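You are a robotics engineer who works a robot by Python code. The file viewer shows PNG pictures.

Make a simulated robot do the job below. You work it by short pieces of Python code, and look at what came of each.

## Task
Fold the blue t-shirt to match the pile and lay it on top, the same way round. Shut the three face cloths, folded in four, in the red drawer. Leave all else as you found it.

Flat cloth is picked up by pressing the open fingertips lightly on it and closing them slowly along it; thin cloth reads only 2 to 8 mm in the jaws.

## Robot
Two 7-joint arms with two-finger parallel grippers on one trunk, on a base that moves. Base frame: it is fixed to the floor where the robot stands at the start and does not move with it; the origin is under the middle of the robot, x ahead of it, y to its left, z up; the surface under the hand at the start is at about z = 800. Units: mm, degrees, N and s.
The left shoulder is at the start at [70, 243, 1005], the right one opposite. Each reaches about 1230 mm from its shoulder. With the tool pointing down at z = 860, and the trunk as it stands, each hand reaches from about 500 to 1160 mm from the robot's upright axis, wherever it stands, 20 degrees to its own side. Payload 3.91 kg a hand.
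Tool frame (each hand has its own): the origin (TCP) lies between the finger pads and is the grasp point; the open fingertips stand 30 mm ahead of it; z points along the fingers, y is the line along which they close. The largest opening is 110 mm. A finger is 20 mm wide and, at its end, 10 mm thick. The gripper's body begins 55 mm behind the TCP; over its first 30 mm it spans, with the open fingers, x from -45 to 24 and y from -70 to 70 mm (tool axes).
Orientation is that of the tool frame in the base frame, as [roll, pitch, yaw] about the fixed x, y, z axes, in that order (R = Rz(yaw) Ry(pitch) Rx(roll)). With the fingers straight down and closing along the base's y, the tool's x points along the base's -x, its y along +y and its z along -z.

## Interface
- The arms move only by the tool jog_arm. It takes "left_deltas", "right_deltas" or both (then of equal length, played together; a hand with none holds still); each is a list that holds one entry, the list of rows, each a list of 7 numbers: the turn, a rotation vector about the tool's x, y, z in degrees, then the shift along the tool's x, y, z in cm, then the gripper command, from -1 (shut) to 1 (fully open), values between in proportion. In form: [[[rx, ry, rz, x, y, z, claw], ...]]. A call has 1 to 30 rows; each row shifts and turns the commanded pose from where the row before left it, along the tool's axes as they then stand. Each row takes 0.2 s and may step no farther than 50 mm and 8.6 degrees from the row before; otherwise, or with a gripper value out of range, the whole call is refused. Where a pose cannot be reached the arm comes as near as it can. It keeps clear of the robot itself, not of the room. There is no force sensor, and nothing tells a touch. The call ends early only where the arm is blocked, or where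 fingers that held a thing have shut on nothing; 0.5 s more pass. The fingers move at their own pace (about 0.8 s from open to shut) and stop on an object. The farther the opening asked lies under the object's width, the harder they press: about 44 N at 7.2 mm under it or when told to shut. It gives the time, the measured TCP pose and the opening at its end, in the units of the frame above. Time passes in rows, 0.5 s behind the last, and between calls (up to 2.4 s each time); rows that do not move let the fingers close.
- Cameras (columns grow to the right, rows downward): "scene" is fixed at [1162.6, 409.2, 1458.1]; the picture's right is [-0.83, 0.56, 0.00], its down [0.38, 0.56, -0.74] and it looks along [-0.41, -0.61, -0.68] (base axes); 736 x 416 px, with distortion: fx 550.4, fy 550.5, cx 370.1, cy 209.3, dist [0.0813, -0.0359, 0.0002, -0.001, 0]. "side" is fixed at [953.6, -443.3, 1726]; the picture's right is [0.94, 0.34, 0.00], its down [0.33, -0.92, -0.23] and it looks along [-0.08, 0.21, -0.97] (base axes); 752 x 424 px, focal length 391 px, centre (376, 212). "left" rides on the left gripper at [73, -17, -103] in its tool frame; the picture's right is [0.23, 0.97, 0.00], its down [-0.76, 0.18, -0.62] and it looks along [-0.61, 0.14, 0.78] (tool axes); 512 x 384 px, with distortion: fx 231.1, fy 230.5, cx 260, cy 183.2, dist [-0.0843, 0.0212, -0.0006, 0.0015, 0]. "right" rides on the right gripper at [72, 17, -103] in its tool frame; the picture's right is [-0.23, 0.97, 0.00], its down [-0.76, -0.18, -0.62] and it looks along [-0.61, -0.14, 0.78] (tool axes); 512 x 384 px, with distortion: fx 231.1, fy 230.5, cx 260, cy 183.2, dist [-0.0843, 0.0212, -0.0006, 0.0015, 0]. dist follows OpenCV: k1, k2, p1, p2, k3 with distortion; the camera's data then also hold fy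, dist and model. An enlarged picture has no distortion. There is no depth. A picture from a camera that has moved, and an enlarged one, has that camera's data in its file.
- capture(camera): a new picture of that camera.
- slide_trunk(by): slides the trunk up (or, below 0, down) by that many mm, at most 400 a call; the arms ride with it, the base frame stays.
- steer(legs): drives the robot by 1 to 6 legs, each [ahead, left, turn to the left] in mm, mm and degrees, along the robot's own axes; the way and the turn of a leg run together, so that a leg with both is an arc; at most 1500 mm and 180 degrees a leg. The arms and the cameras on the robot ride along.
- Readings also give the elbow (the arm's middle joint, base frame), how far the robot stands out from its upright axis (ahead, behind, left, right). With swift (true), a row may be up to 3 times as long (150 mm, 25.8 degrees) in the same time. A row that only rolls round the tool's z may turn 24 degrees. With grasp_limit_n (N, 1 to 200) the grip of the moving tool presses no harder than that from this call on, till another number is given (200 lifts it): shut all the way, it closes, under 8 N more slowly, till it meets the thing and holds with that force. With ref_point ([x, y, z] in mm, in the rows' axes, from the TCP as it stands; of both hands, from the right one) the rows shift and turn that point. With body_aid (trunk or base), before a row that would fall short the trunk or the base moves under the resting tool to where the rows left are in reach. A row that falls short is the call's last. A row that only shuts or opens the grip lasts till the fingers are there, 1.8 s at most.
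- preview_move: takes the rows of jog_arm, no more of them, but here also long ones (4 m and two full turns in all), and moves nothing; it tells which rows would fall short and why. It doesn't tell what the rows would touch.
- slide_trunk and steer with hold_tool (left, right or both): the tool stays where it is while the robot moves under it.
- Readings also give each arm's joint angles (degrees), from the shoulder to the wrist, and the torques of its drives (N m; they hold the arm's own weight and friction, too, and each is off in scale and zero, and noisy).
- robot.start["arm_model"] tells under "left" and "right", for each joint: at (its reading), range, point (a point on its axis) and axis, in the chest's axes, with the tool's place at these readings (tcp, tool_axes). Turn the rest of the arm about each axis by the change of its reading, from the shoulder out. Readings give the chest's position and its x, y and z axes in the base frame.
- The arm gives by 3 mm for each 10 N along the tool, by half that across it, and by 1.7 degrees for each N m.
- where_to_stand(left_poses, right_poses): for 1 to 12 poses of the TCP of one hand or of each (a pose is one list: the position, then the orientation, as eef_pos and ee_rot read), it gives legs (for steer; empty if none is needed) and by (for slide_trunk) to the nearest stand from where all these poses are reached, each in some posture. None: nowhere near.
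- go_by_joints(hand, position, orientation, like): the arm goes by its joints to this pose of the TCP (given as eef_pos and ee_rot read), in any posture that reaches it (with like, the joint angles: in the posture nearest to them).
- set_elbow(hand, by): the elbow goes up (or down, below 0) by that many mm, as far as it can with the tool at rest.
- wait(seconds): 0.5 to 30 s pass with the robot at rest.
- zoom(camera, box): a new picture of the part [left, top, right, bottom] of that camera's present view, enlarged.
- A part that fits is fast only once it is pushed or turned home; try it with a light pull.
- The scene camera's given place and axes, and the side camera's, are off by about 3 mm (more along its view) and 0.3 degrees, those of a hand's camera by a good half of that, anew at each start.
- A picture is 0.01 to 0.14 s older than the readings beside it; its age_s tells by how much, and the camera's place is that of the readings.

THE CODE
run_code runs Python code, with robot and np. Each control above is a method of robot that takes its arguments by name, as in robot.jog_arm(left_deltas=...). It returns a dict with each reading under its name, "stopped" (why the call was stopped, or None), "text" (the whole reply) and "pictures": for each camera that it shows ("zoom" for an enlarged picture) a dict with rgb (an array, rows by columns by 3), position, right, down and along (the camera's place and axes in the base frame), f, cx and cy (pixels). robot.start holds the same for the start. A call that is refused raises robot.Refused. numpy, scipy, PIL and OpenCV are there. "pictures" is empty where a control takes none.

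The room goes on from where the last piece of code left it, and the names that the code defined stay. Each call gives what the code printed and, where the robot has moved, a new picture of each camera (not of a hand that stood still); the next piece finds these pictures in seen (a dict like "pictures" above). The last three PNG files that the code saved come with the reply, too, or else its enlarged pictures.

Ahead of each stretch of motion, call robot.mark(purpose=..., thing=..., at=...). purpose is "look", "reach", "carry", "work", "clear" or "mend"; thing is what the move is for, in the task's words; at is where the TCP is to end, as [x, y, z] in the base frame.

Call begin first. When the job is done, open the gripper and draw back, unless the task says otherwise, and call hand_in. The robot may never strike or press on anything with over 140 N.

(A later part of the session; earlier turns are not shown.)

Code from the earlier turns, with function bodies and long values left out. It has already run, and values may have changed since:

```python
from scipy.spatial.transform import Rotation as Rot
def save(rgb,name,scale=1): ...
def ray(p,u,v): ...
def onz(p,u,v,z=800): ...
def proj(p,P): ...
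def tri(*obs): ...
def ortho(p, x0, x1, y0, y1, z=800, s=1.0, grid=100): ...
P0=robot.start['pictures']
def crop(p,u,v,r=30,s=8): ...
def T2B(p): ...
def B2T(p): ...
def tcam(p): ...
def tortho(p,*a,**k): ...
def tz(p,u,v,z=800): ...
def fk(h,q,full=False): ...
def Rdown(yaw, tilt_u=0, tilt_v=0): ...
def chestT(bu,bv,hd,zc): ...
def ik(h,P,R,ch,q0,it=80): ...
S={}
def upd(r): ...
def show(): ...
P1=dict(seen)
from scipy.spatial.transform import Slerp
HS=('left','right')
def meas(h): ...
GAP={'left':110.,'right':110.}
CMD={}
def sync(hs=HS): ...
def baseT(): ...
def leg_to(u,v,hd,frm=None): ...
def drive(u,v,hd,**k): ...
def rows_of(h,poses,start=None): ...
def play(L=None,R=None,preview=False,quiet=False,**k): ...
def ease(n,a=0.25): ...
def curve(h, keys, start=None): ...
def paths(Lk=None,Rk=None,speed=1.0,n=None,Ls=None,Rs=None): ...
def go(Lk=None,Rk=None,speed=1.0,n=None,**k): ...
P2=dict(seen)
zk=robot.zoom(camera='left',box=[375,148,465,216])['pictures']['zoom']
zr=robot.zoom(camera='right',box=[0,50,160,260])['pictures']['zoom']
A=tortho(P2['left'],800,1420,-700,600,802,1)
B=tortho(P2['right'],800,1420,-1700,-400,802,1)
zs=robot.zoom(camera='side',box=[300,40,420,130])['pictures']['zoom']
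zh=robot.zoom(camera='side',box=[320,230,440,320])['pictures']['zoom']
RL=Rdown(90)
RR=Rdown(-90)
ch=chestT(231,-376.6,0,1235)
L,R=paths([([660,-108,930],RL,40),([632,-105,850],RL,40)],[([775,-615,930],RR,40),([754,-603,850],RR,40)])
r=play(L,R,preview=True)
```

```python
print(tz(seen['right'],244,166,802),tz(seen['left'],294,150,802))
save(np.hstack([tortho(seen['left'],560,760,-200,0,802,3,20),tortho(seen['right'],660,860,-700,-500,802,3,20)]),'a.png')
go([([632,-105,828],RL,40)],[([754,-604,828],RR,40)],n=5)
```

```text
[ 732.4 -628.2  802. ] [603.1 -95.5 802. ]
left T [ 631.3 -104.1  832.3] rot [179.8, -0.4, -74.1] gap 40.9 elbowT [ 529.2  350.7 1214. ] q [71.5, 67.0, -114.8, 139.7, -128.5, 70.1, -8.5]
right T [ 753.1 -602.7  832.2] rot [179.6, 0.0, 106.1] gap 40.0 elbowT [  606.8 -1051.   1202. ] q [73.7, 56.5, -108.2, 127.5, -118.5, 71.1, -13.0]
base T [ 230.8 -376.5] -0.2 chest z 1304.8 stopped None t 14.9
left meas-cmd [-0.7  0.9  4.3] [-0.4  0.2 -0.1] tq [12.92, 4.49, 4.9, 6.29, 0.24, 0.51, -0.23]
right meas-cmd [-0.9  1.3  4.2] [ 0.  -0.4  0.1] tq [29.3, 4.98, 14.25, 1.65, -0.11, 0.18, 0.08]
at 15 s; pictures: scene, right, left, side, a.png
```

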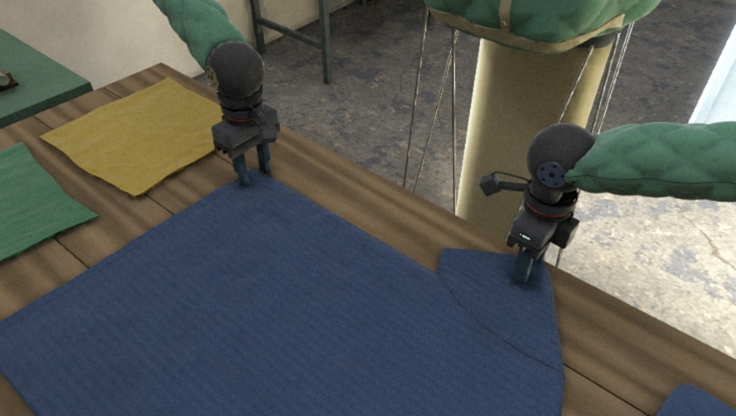

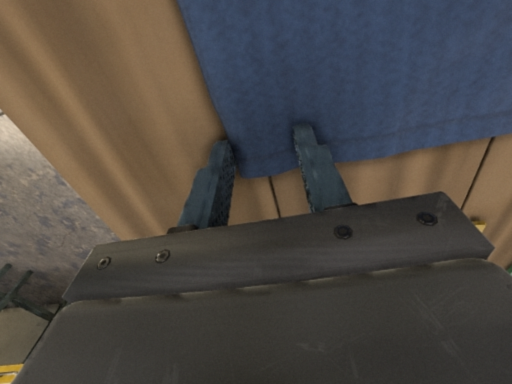

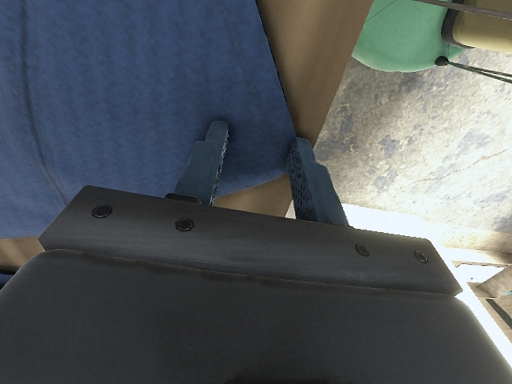

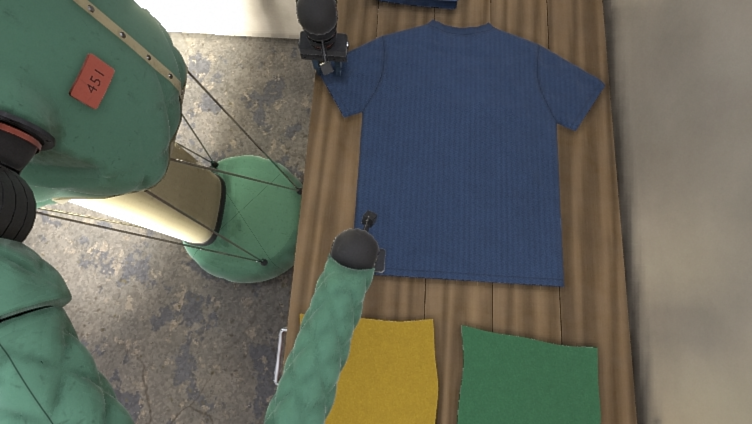

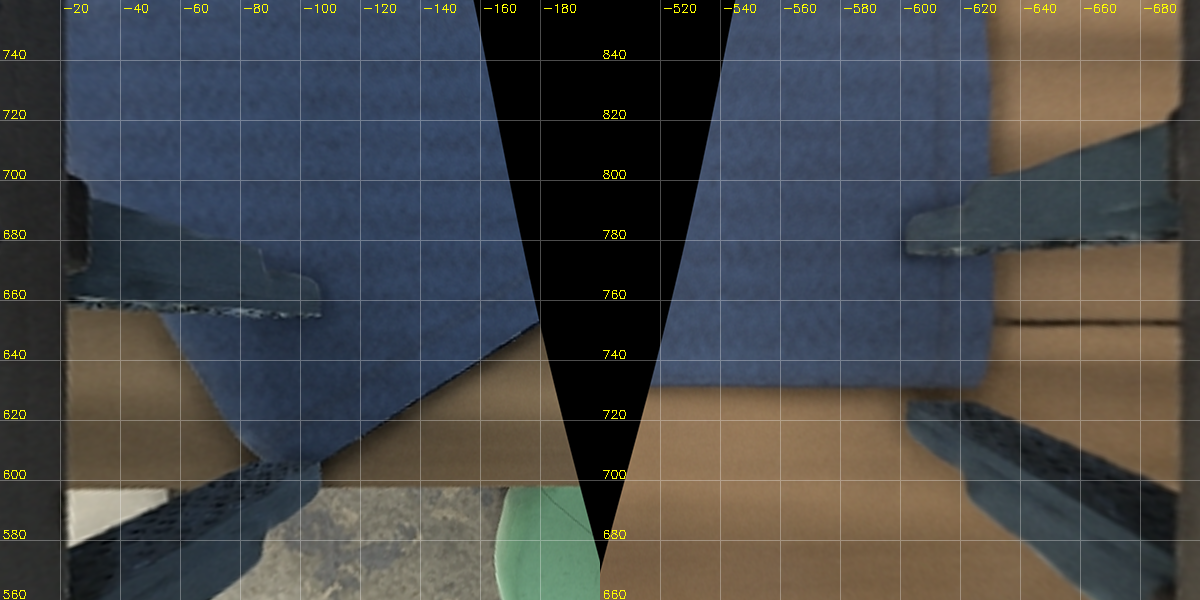

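```python
def pinch_seq(h,fixdir=None,step=5,gend=4,frac=1.0):
    # close slowly; fixdir = unit vector (table frame) from the TCP to the finger that is to stay put
    P,R=CMD[h];g0=GAP[h];seq=[]
    gs=list(np.arange(g0-step,13,-step))+[0,0,0]
    for i,g in enumerate(gs):
        ge=max(g,gend) if g>0 else (gend+4 if gs[i-1]>0 else gend)
        d=np.zeros(3) if fixdir is None else np.array(fixdir,float)*(g0-ge)/2*frac
        seq.append((P+d,R,g))
    return seq
robot.mark(purpose='work',thing='the blue t-shirt, pinch near sleeve and hem corner',at=T2B([650,-105,830]).tolist())
play(pinch_seq('left',[1,0,0]),pinch_seq('right',[1,0,0]))
```

```text
left T [ 648.9 -104.9  832.3] rot [179.9, -0.1, -74.3] gap 5.0 elbowT [ 537.3  346.3 1214. ] q [72.0, 66.1, -113.8, 138.1, -126.9, 70.2, -9.7]
right T [ 770.5 -603.   832.4] rot [179.8, 0.0, 106.1] gap 4.7 elbowT [  613.3 -1046.6  1203. ] q [74.0, 55.8, -107.5, 125.5, -117.0, 71.0, -14.6]
base T [ 230.7 -376.6] -0.2 chest z 1304.7 stopped None t 17.0
left meas-cmd [-1.1  0.1  4.3] [-0.1  0.1 -0.3] tq [14.63, 4.5, 6.76, 6.47, -0.34, -0.76, -0.19]
right meas-cmd [-1.5  1.   4.4] [ 0.  -0.2  0.1] tq [30.91, 6.52, 14.79, 1.56, -0.62, -0.02, 0.2]
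at 17 s; pictures: scene, right, left, side
```

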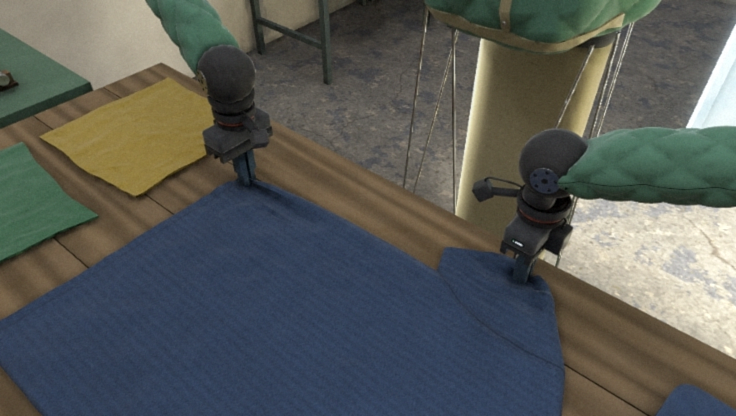

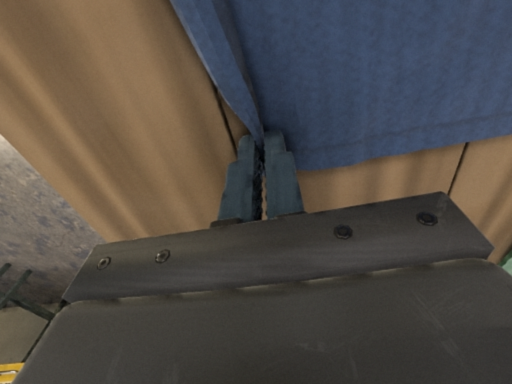

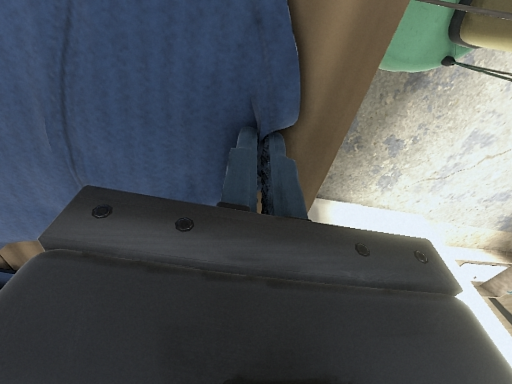

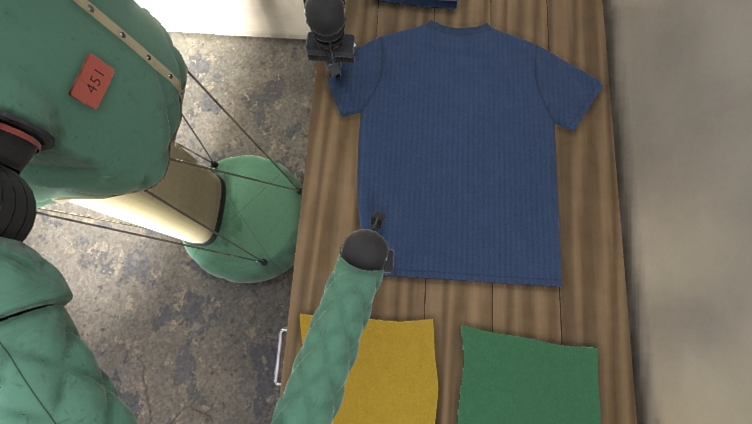

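```python
print(tz(seen['side'],561,286,802),tz(seen['side'],601,85,802),tz(seen['side'],556,124,802))
def tip(h):
    P,R=CMD[h];return P+30*R[:,2]
def fold_seq(h,end_tip,tilt_end,N,hfrac=0.75,Rend=None,tilt_from=0.35):
    # arc of the fingertips from where they are to end_tip; the tool leans so that its tips point back at the fold
    P,R=CMD[h];a=tip(h);b=np.array(end_tip,float);dv=(b-a);dh=np.r_[dv[:2],0];L=np.linalg.norm(dh);e=dh/L
    ax=np.cross([0,0,1.],e)   # turning about this axis by +angle leans the tips back (against e)
    seq=[]
    for s in ease(N,0.2):
        ph=np.pi*s;w=(1-np.cos(ph))/2
        t=a+dv*w+np.array([0,0,hfrac*L/2*np.sin(ph)])
        k=np.clip((s-tilt_from)/(1-tilt_from),0,1)
        Ry=R if Rend is None else Slerp([0,1],Rot.from_matrix([R,Rend]))(min(s,1)).as_matrix()
        Rr=Rot.from_rotvec(ax*np.radians(tilt_end)*k).as_matrix()@Ry
        seq.append((t-30*Rr[:,2],Rr,0))
    return seq
L=fold_seq('left',[1025,-105,812],35,22);R=fold_seq('right',[904,-604,812],35,22,hfrac=0.85)
print(L[-1][0],L[-1][1][:,2])
r=play(L,R,preview=True)
robot.mark(purpose='work',thing='fold the near side of the blue t-shirt',at=T2B(L[-1][0]).tolist())
if 'short' not in r['text']: play(L,R)
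```

```text
[1220.8 -621.6  802. ] [1347.1  -93.3  802. ] [1224.9 -212.5  802. ]
[1042.2 -105.   836.6] [-0.6  0.  -0.8]
22 rows: every row is in reach
left T [1040.7 -104.4  837.7] rot [144.9, -0.3, -74.0] gap 3.4 elbowT [ 753.   148.2 1200. ] q [77.9, 35.3, -103.9, 70.8, -72.4, 95.1, -55.7]
right T [ 919.8 -603.   838.7] rot [-145.2, 0.2, 106.0] gap 4.3 elbowT [ 711.7 -950.  1195. ] q [76.3, 41.3, -103.2, 91.4, -75.0, 90.6, -41.8]
base T [ 230.7 -376.6] -0.2 chest z 1304.7 stopped None t 22.5
left meas-cmd [-1.5  0.6  1.1] [-0.3  0.1 -0. ] tq [34.35, 1.77, 14.83, 0.68, 0.43, 0.43, -0.22]
right meas-cmd [-1.4  1.   2.1] [-0.2 -0.2  0. ] tq [45.41, 3.14, 19.23, 0.45, 0.29, 0.46, 0.28]
at 23 s; pictures: scene, right, left, side
```

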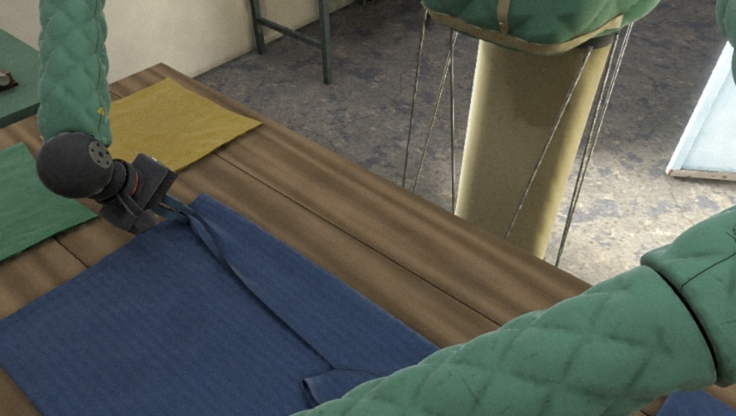

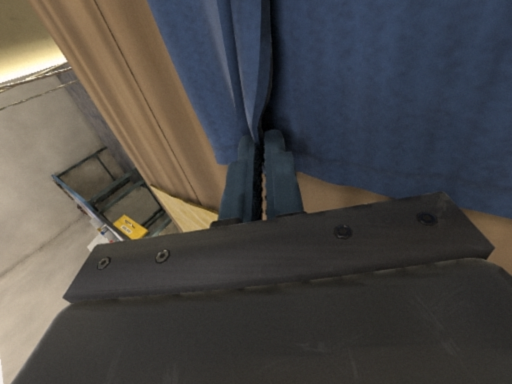

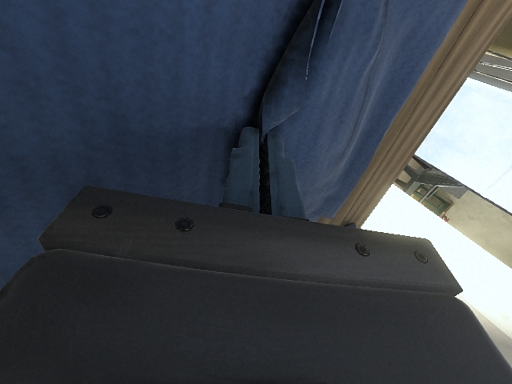

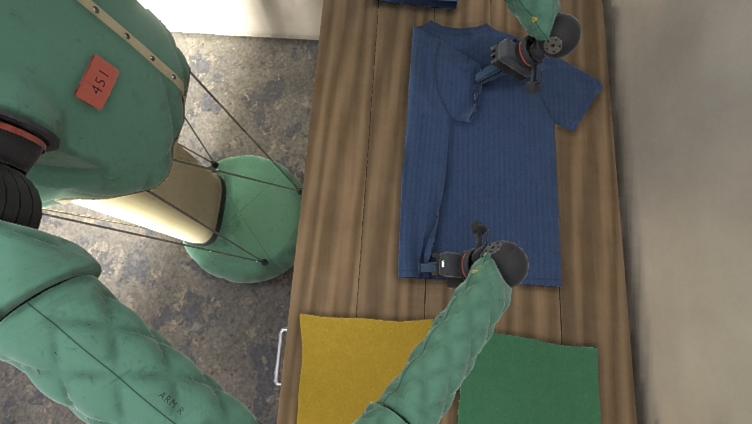

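```python
def side_top(x0=700,x1=1400,y0=-700,y1=150,z=803,s=1.5,grid=50):
    # sharp top view from the side camera, put together from enlarged parts
    out=None
    c=proj(P0['side'],[T2B([x,y,z]) for x in (x0,x1) for y in (y0,y1)])
    l,t=np.maximum(c.min(0)-3,0);r_,b=np.minimum(c.max(0)+3,[752,424])
    zz=robot.zoom(camera='side',box=[int(l),int(t),int(r_),int(b)])['pictures']['zoom']
    return tortho(zz,x0,x1,y0,y1,z,s,grid)
save(side_top(),'a.png')
```

```text
at 23 s; pictures: a.png
```

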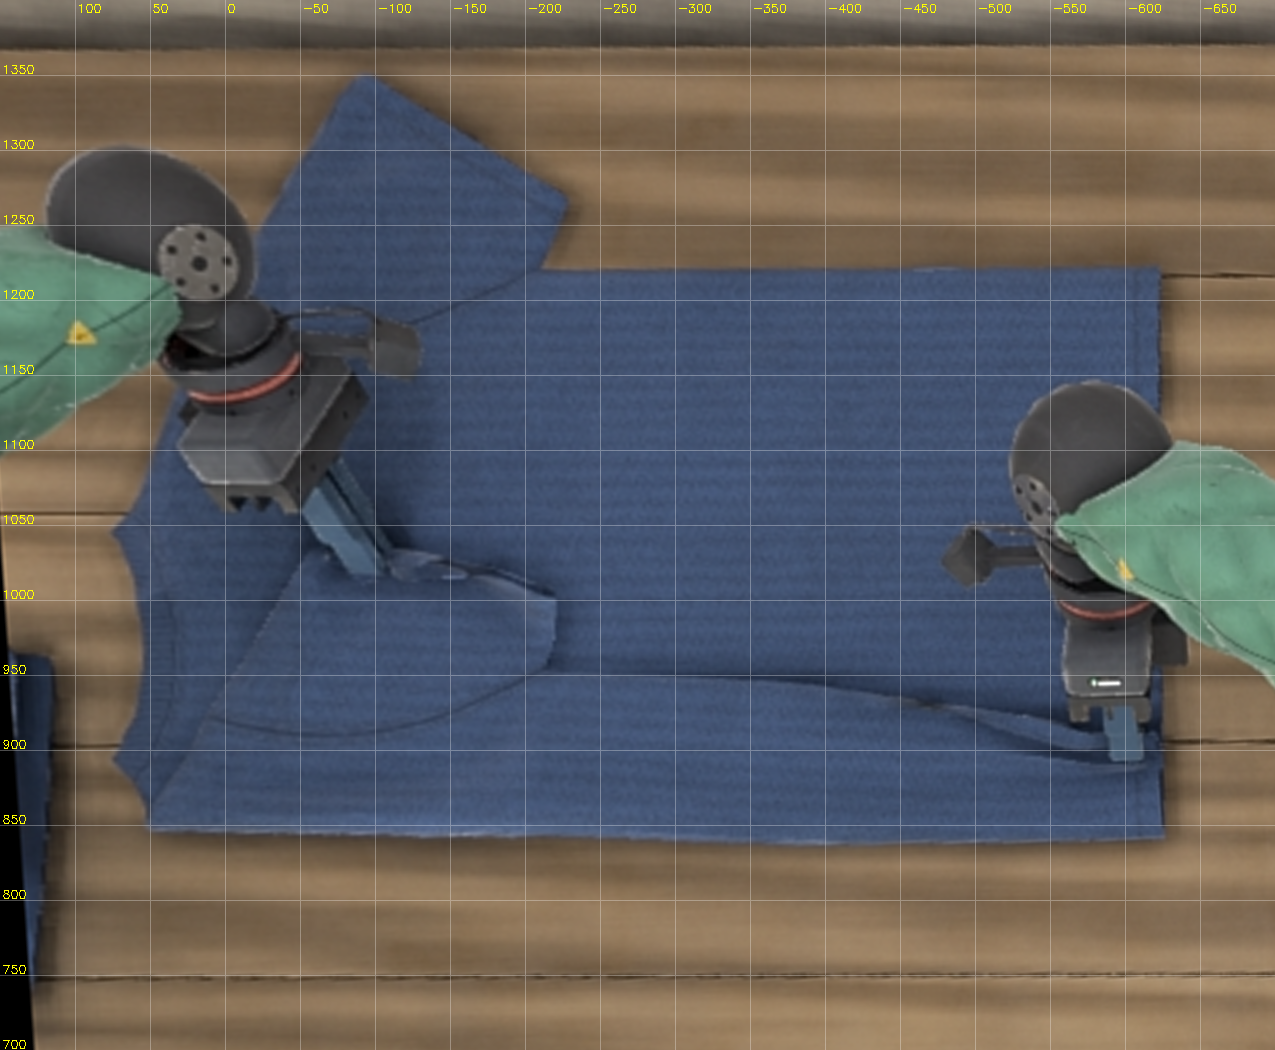

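```python
def lean(R,e,deg):
    # lean so that the tips point against e by deg
    return Rot.from_rotvec(np.cross([0,0,1.],e)*np.radians(deg)).as_matrix()@R
def at_tip(t,R,g): return (np.array(t,float)-30*R[:,2],R,g)
def release_seq(h,e,R0,tilts=(30,24,18,12,8,4),g=26,dz=(0,0,0,0,2,8),du=(0,2,10,24,40,55)):
    t=tip(h);e=np.array(e,float);seq=[]
    for a,z,d in zip(tilts,dz,du): seq.append(at_tip(t+e*d+[0,0,z],lean(R0,e,a),g))
    return seq
robot.mark(purpose='clear',thing='the blue t-shirt',at=T2B([1130,-105,930]).tolist())
L=release_seq('left',[1,0,0],RL);R=release_seq('right',[1,0,0],RR)
L2,R2=paths([([1140,-105,930],RL,40)],[([1030,-604,930],RR,40)],Ls=L[-1],Rs=R[-1])
play(L+L2,R+R2)
save(side_top(),'a.png')
```

```text
left T [1138.4 -103.8  930.7] rot [179.8, -0.2, -74.2] gap 40.3 elbowT [ 738.5  184.6 1261. ] q [85.5, 40.1, -101.7, 80.2, -91.1, 74.6, -49.1]
right T [1028.2 -602.1  931.2] rot [-179.9, 0.1, 106.0] gap 40.3 elbowT [ 705.1 -973.  1258. ] q [84.7, 44.5, -101.3, 98.1, -96.6, 75.5, -35.5]
base T [ 230.8 -376.5] -0.2 chest z 1302.2 stopped None t 25.7
left meas-cmd [-1.6  1.2  0.7] [-0.2  0.2 -0.2] tq [35.34, 0.18, 16.44, -0.64, 0.4, 0.06, -0.35]
right meas-cmd [-1.8  1.9  1.2] [-0.1  0.1 -0. ] tq [46.07, 0.47, 20.92, -1.15, -0.31, 0.03, 0.12]
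at 26 s; pictures: scene, right, left, side, a.png
```

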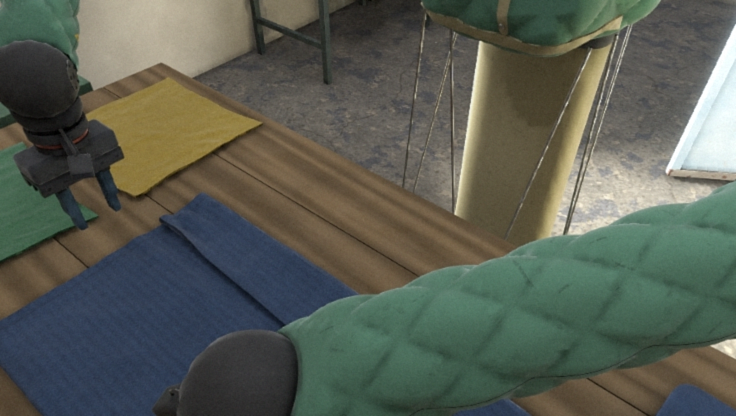

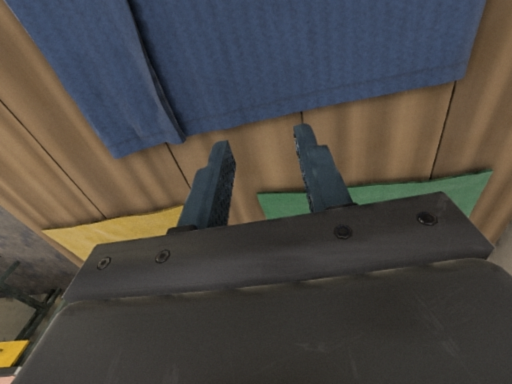

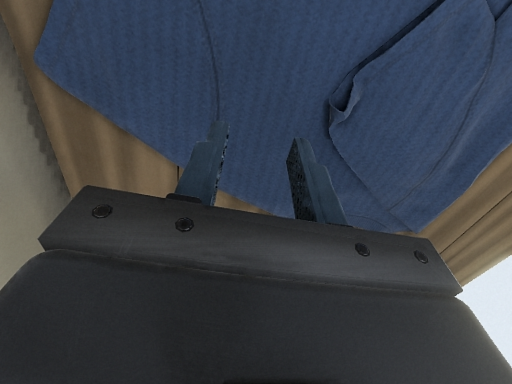

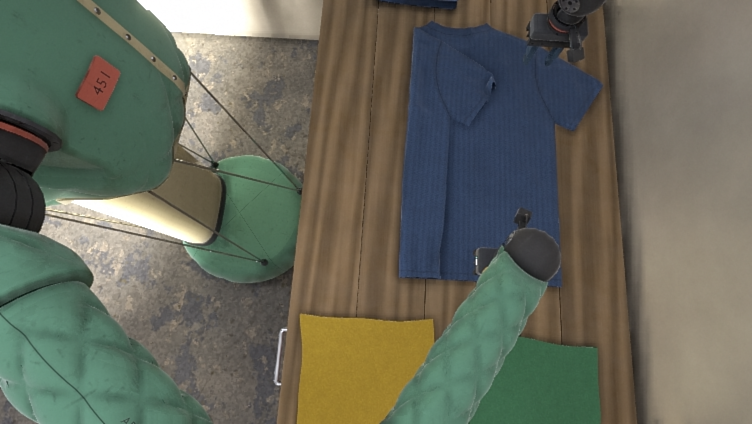

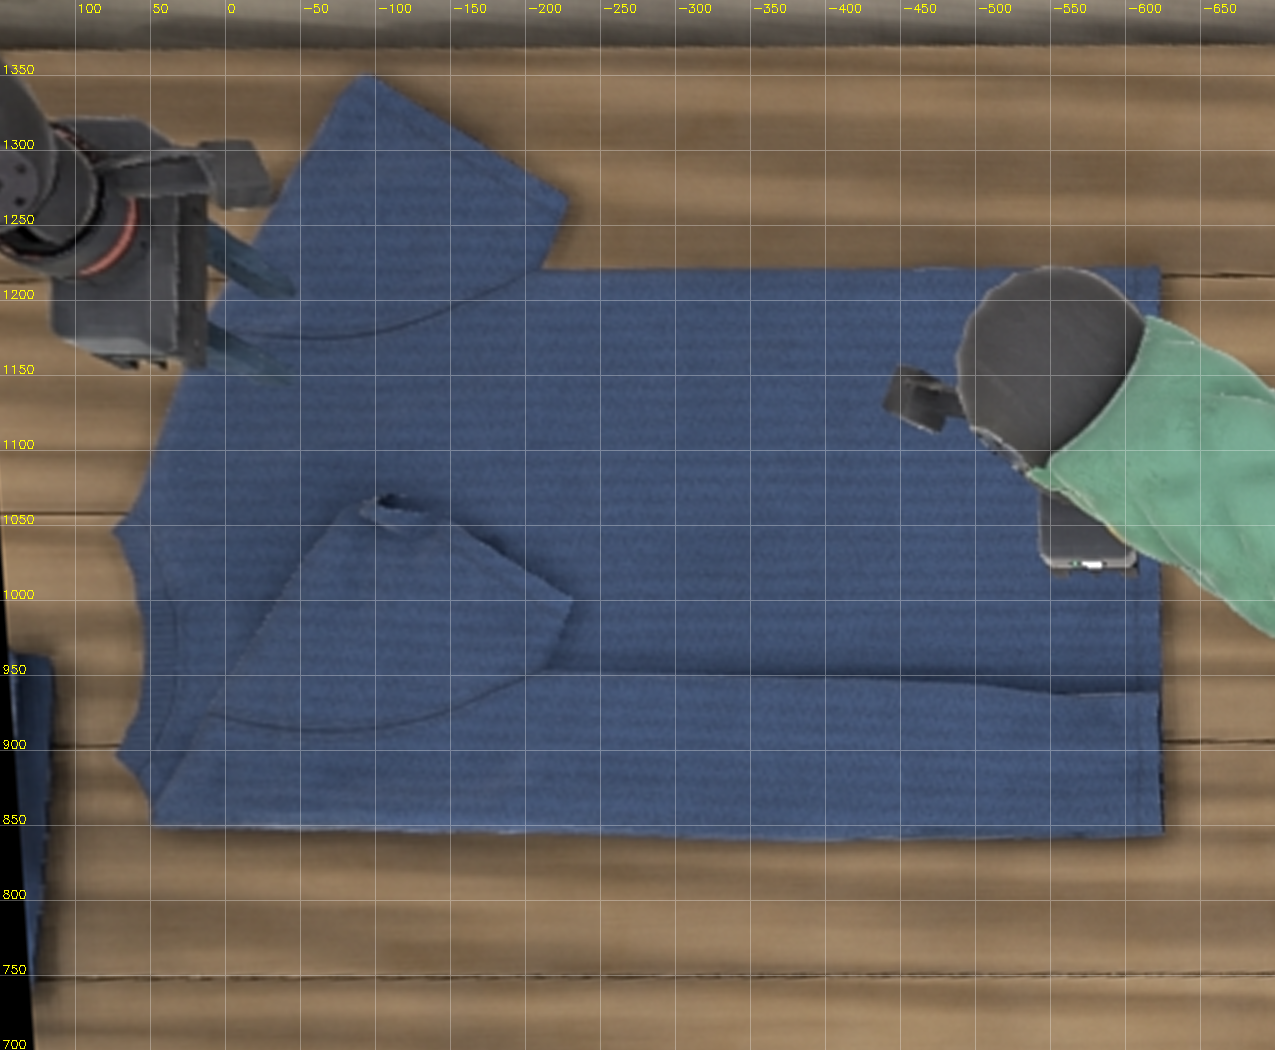

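```python
def az(p,u,v):
    o,d=ray(tcam(p),u,v);return o[:2],d[:2]/np.linalg.norm(d[:2])
save(np.hstack([crop(P1['left'],465,300,60,4),crop(P2['left'],470,285,60,4)]),'a.png')
for p,pts in ((P0['left'],[(464,293),(511,357)]),(P2['left'],[(433,229),(511,337)])):
    for q in pts:
        o,d=az(p,*q);t=(577-o[1])/d[1];print(o+d*t)
ch=chestT(295,-376.6,0,1302)
print(ik('left',[1305,-112,829],RL,ch,S['left_joint angles']),ik('left',[1300,-112,900],RL,ch,S['left_joint angles']))
```

```text
[1372.6  577. ]
[1367.  577.]
[1370.4  577. ]
[1375.4  577. ]
(array([  77.3,   23.8, -100.7,   47.5,  -88.1,   70.6,  -65.5]), np.float64(0.005381226329344156), array([ 860.7,   49.4, 1183.7])) (array([  81.8,   27.1, -100.4,   54.5,  -87.8,   74.2,  -62.3]), np.float64(0.05215374290953463), array([ 856.9,   78.6, 1224.1]))
at 26 s; pictures: a.png
```

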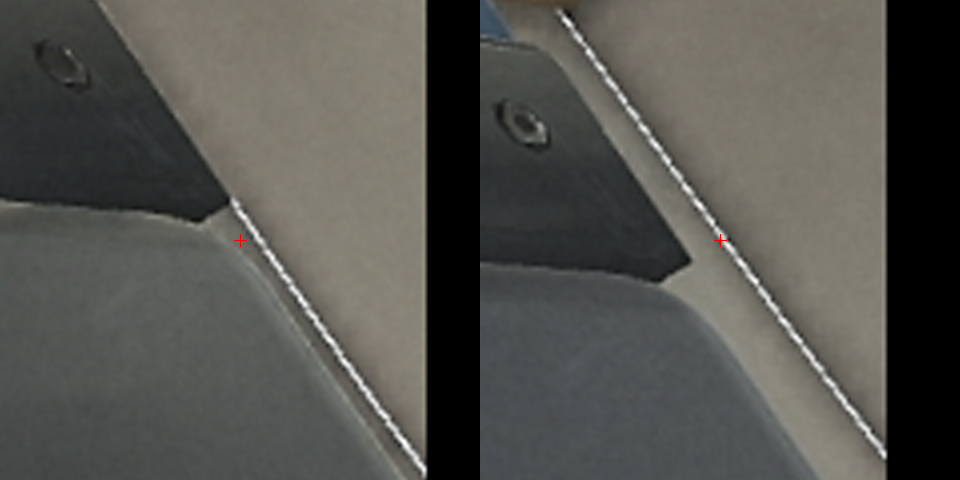

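```python
p=seen['left'];Pm=np.array(S['left_eef_pos']);Rm=Rot.from_euler('xyz',S['left_ee_rot'],degrees=True).as_matrix()
for q in [(85,186),(38,238),(428,238),(461,291)]:
    o,d=ray(p,*q);o=Rm.T@(o-Pm);d=Rm.T@d;print(o+d*(24-o[0])/d[0])
robot.mark(purpose='reach',thing='the blue t-shirt, far sleeve and hem corner',at=T2B([1298,-112,850]).tolist())
OFF={h:meas(h)[0]-CMD[h][0] for h in HS}
r=drive(296,-376.5,0)
```

```text
[ 24.  -56.7 -56.1]
[ 24.  -56.7 -74.2]
[ 24.   54.5 -54.4]
[ 24.   53.4 -73.9]
left T [1201.  -100.5  932.5] rot [179.9, -0.2, -73.9] gap 40.3 elbowT [ 800.7  187.6 1262.1] q [85.6, 40.1, -101.7, 80.4, -91.2, 74.6, -49.0]
right T [1092.6 -599.5  932.4] rot [180.0, 0.1, 106.3] gap 40.3 elbowT [ 771.9 -972.4 1258. ] q [84.7, 44.6, -101.3, 98.3, -96.6, 75.5, -35.5]
base T [ 293.4 -373.2] -0.1 chest z 1302.2 stopped None t 27.3
at 27 s; pictures: scene, right, left, side
```

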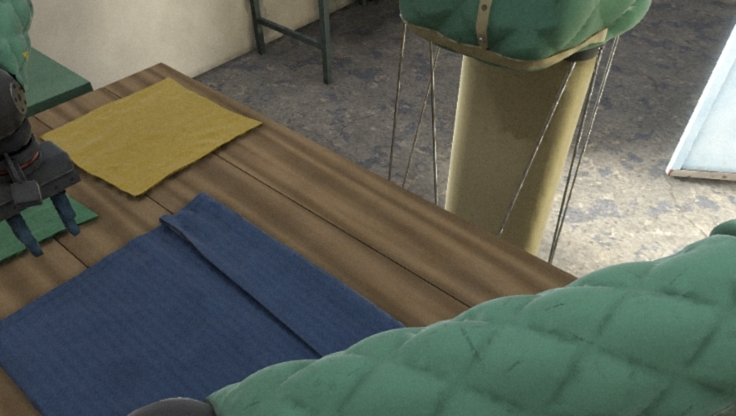

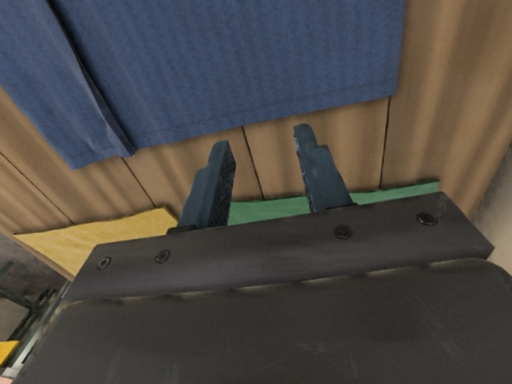

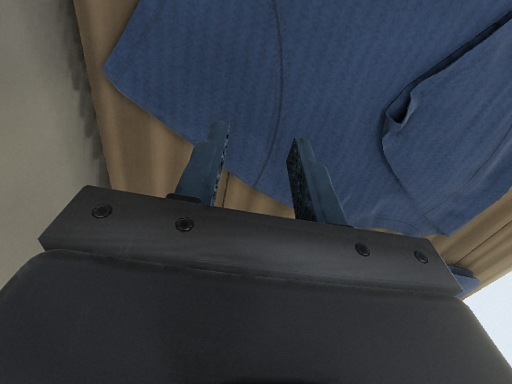

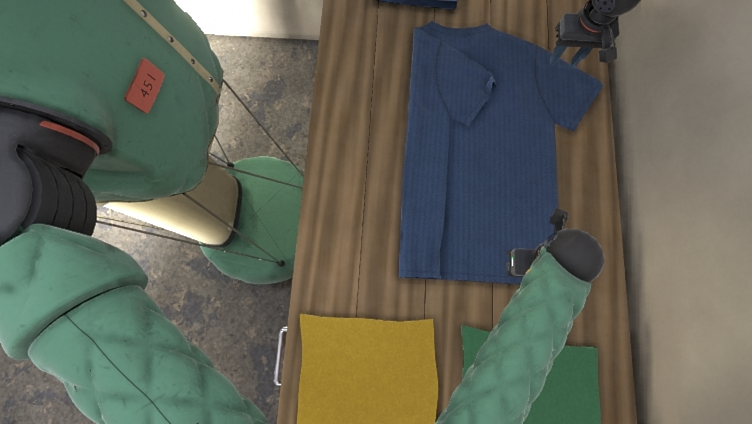

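```python
print(tz(seen['left'],104,68,803),tz(seen['right'],396,95,803),tz(seen['left'],78,30,800))
L,R=paths([([1298,-108,868],RL,40),([1306,-109,842],RL,40)],[([1192,-604,868],RR,40),([1199,-605,842],RR,40)])
L2,R2=paths([([1306,-109,829.5],RL,40)],[([1199,-605,829.5],RR,40)],Ls=L[-1],Rs=R[-1],n=3)
play(L+L2,R+R2)
```

```text
[1354.4  -96.5  803. ] [1226.  -626.5  803. ] [1374.9 -124.4  800. ]
left T [1306.6 -109.3  832.3] rot [179.9, -0.2, -74.0] gap 40.3 elbowT [ 855.1   69.  1191. ] q [78.0, 25.8, -99.9, 51.4, -89.2, 70.9, -63.5]
right T [1199.6 -605.4  832.3] rot [-179.9, 0.0, 106.3] gap 40.3 elbowT [ 818.9 -895.4 1204. ] q [78.7, 34.6, -101.6, 75.5, -95.2, 70.0, -47.5]
base T [ 293.2 -373.3] -0.1 chest z 1301.4 stopped None t 29.0
left meas-cmd [ 0.6 -0.3  2.8] [-0.2  0.1 -0. ] tq [36.33, 2.32, 9.2, -3.26, 0.01, -0.66, -0.2]
right meas-cmd [ 0.6 -0.4  2.8] [-0.   0.1  0.3] tq [45.56, 2.95, 15.91, -1.84, -0.17, 0.13, 0.12]
at 29 s; pictures: scene, right, left, side
```

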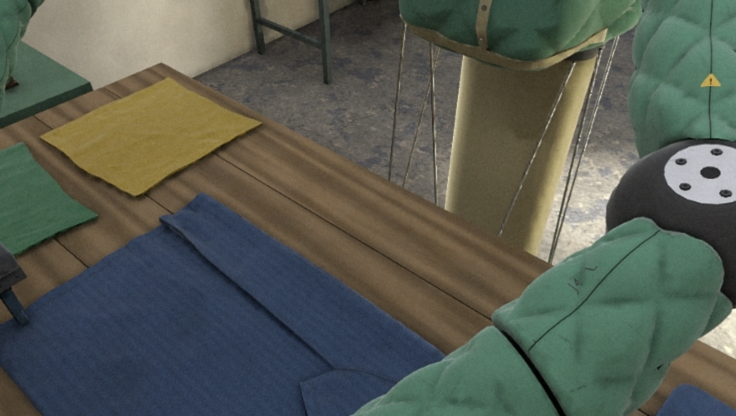

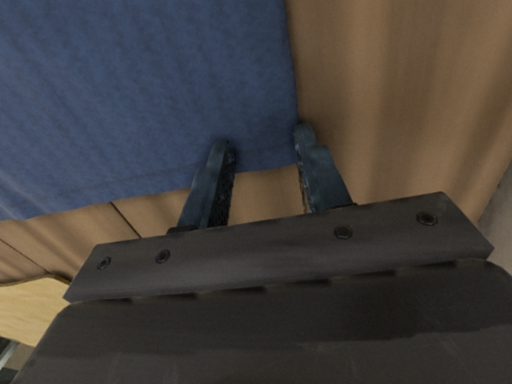

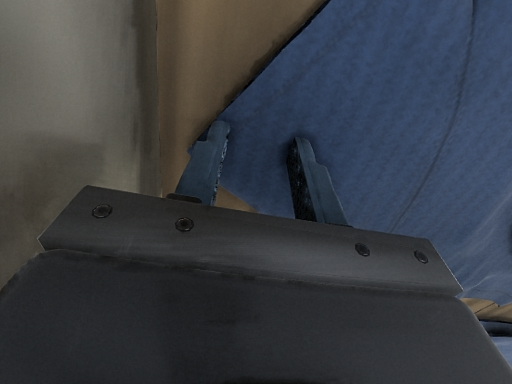

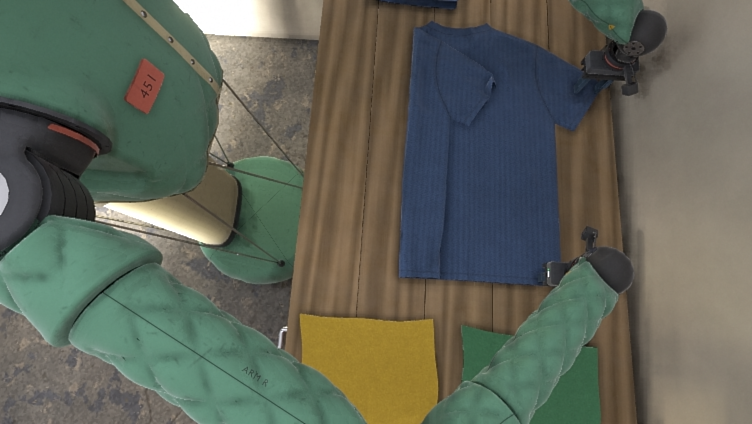

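```python
def pinch_seq(h,fixdir=None,step=5,gend=4,frac=1.0):
    P,R=CMD[h];g0=GAP[h];seq=[]
    gs=list(np.arange(g0-step,max(13,gend+6),-step))+[0,0]
    for i,g in enumerate(gs):
        gn=gs[min(i+1,len(gs)-1)]
        ge=max((g+gn)/2,gend)
        d=np.zeros(3) if fixdir is None else np.array(fixdir,float)*(g0-ge)/2*frac
        seq.append((P+d,R,g))
    return seq
robot.mark(purpose='work',thing='the blue t-shirt, pinch far sleeve and hem corner',at=T2B([1288,-109,830]).tolist())
play(pinch_seq('left',[-1,0,0]),pinch_seq('right',[-1,0,0]))
save(side_top(),'a.png')
```

```text
left T [1289.7 -109.4  832.3] rot [-179.8, -0.1, -73.8] gap 3.4 elbowT [ 847.3   88.9 1195. ] q [78.3, 28.1, -100.3, 56.2, -90.3, 70.3, -60.6]
right T [1182.7 -605.3  832.3] rot [-180.0, -0.2, 105.8] gap 5.3 elbowT [ 811.2 -907.8 1205. ] q [78.7, 36.1, -101.8, 78.7, -96.0, 69.6, -45.2]
base T [ 293.3 -373.3] -0.1 chest z 1301.1 stopped None t 30.6
left meas-cmd [ 1.7 -0.4  2.8] [-0.1 -0.2  0.2] tq [35.89, 0.3, 8.56, 0.79, 0.63, 0.03, -0.41]
right meas-cmd [ 1.7 -0.3  2.8] [ 0.2 -0.  -0.2] tq [43.19, 1.76, 14.82, -1.06, 0.18, 0.28, 0.25]
at 31 s; pictures: scene, right, left, side, a.png
```

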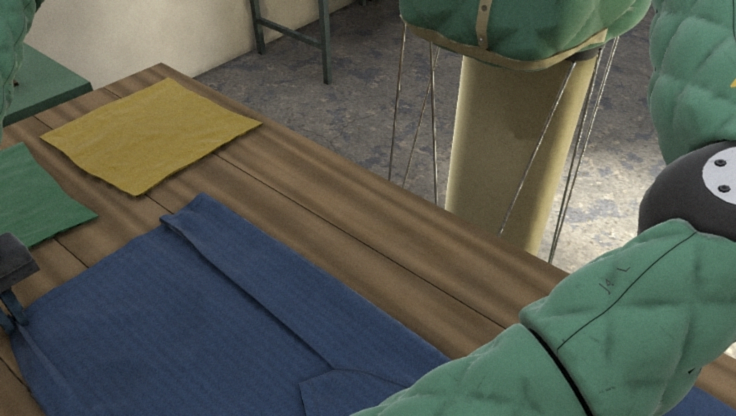

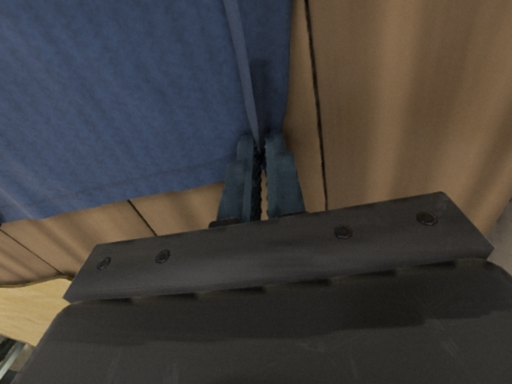

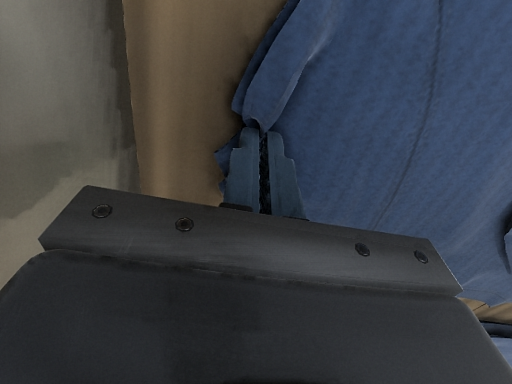

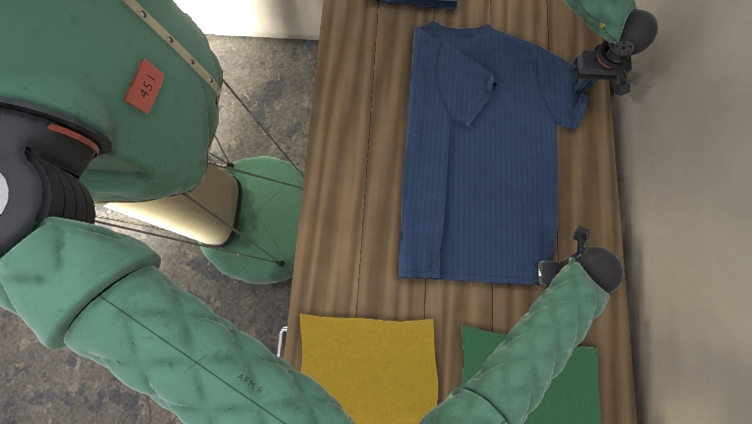

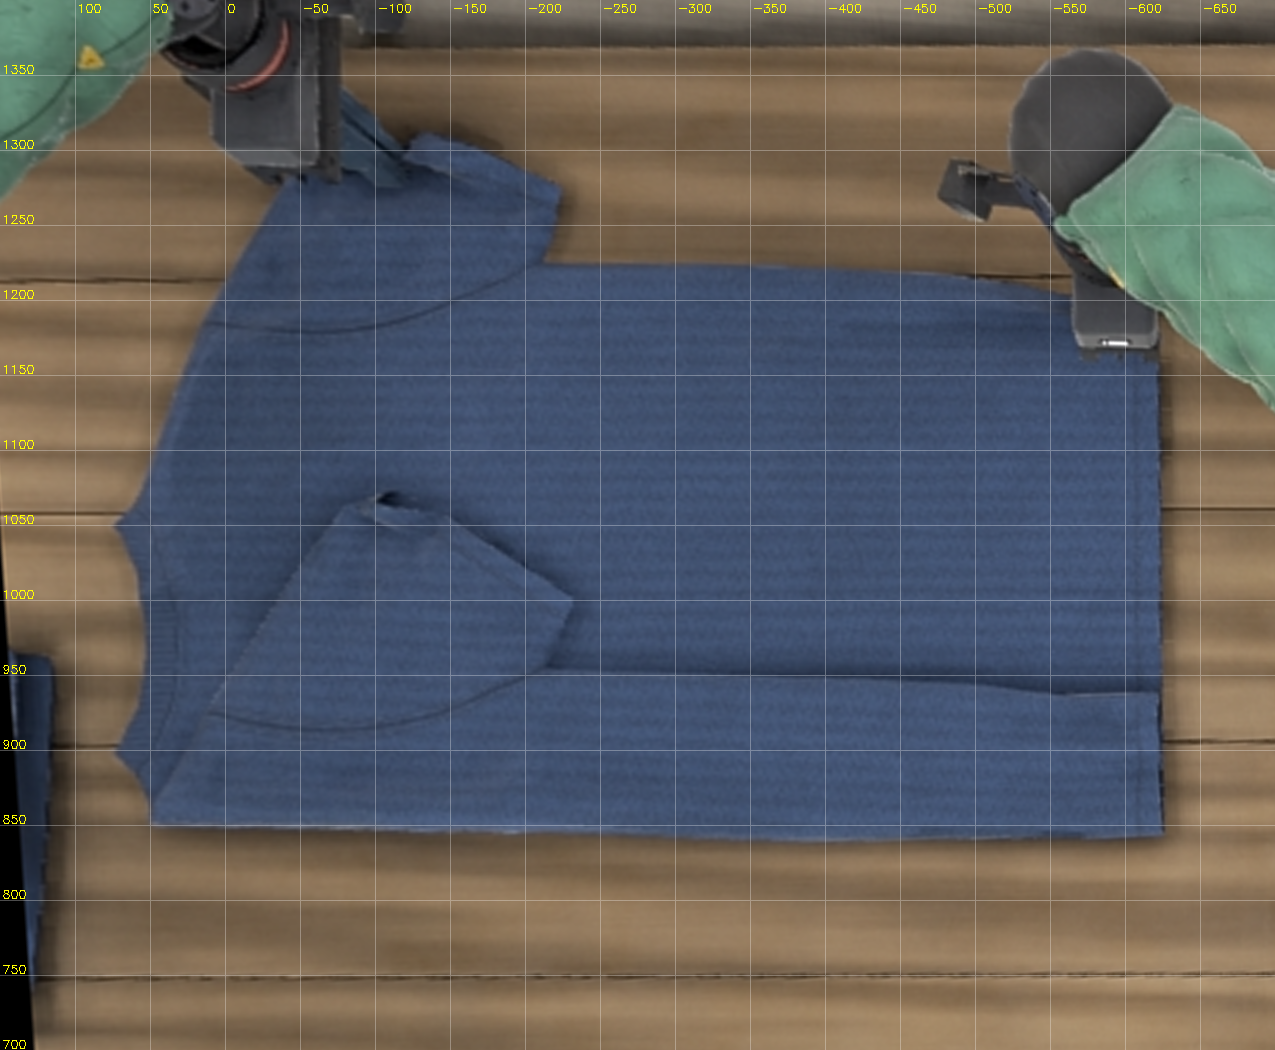

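```python
L=fold_seq('left',[958,-109,819],35,21);R=fold_seq('right',[1046,-605,814],35,21,hfrac=0.85)
r=play(L,R,preview=True)
robot.mark(purpose='work',thing='fold the far side of the blue t-shirt',at=T2B(L[-1][0]).tolist())
if 'short' not in r['text']: play(L,R)
save(side_top(),'a.png')
```

```text
21 rows: every row is in reach
left T [ 941.1 -108.7  842.7] rot [-145.0, -0.1, -74.1] gap 3.1 elbowT [ 650.6  317.  1203. ] q [72.8, 59.8, -108.8, 124.7, -156.4, 62.1, -1.5]
right T [1030.6 -604.6  839.1] rot [145.0, 0.0, 106.1] gap 5.3 elbowT [  709.3 -1020.   1192. ] q [73.6, 51.7, -105.5, 114.2, -150.4, 60.4, -5.2]
base T [ 293.2 -373.3] -0.1 chest z 1303.0 stopped None t 35.9
left meas-cmd [ 0.3  0.3 -0.9] [-0.1  0.  -0.1] tq [21.73, 4.81, 12.37, 7.48, -0.22, -0.16, -0.28]
right meas-cmd [1.8 0.4 0.5] [ 0.  -0.   0.1] tq [36.95, 4.8, 18.99, 2.34, -0.53, 0.06, 0.23]
at 37 s; pictures: scene, right, left, side, a.png
```

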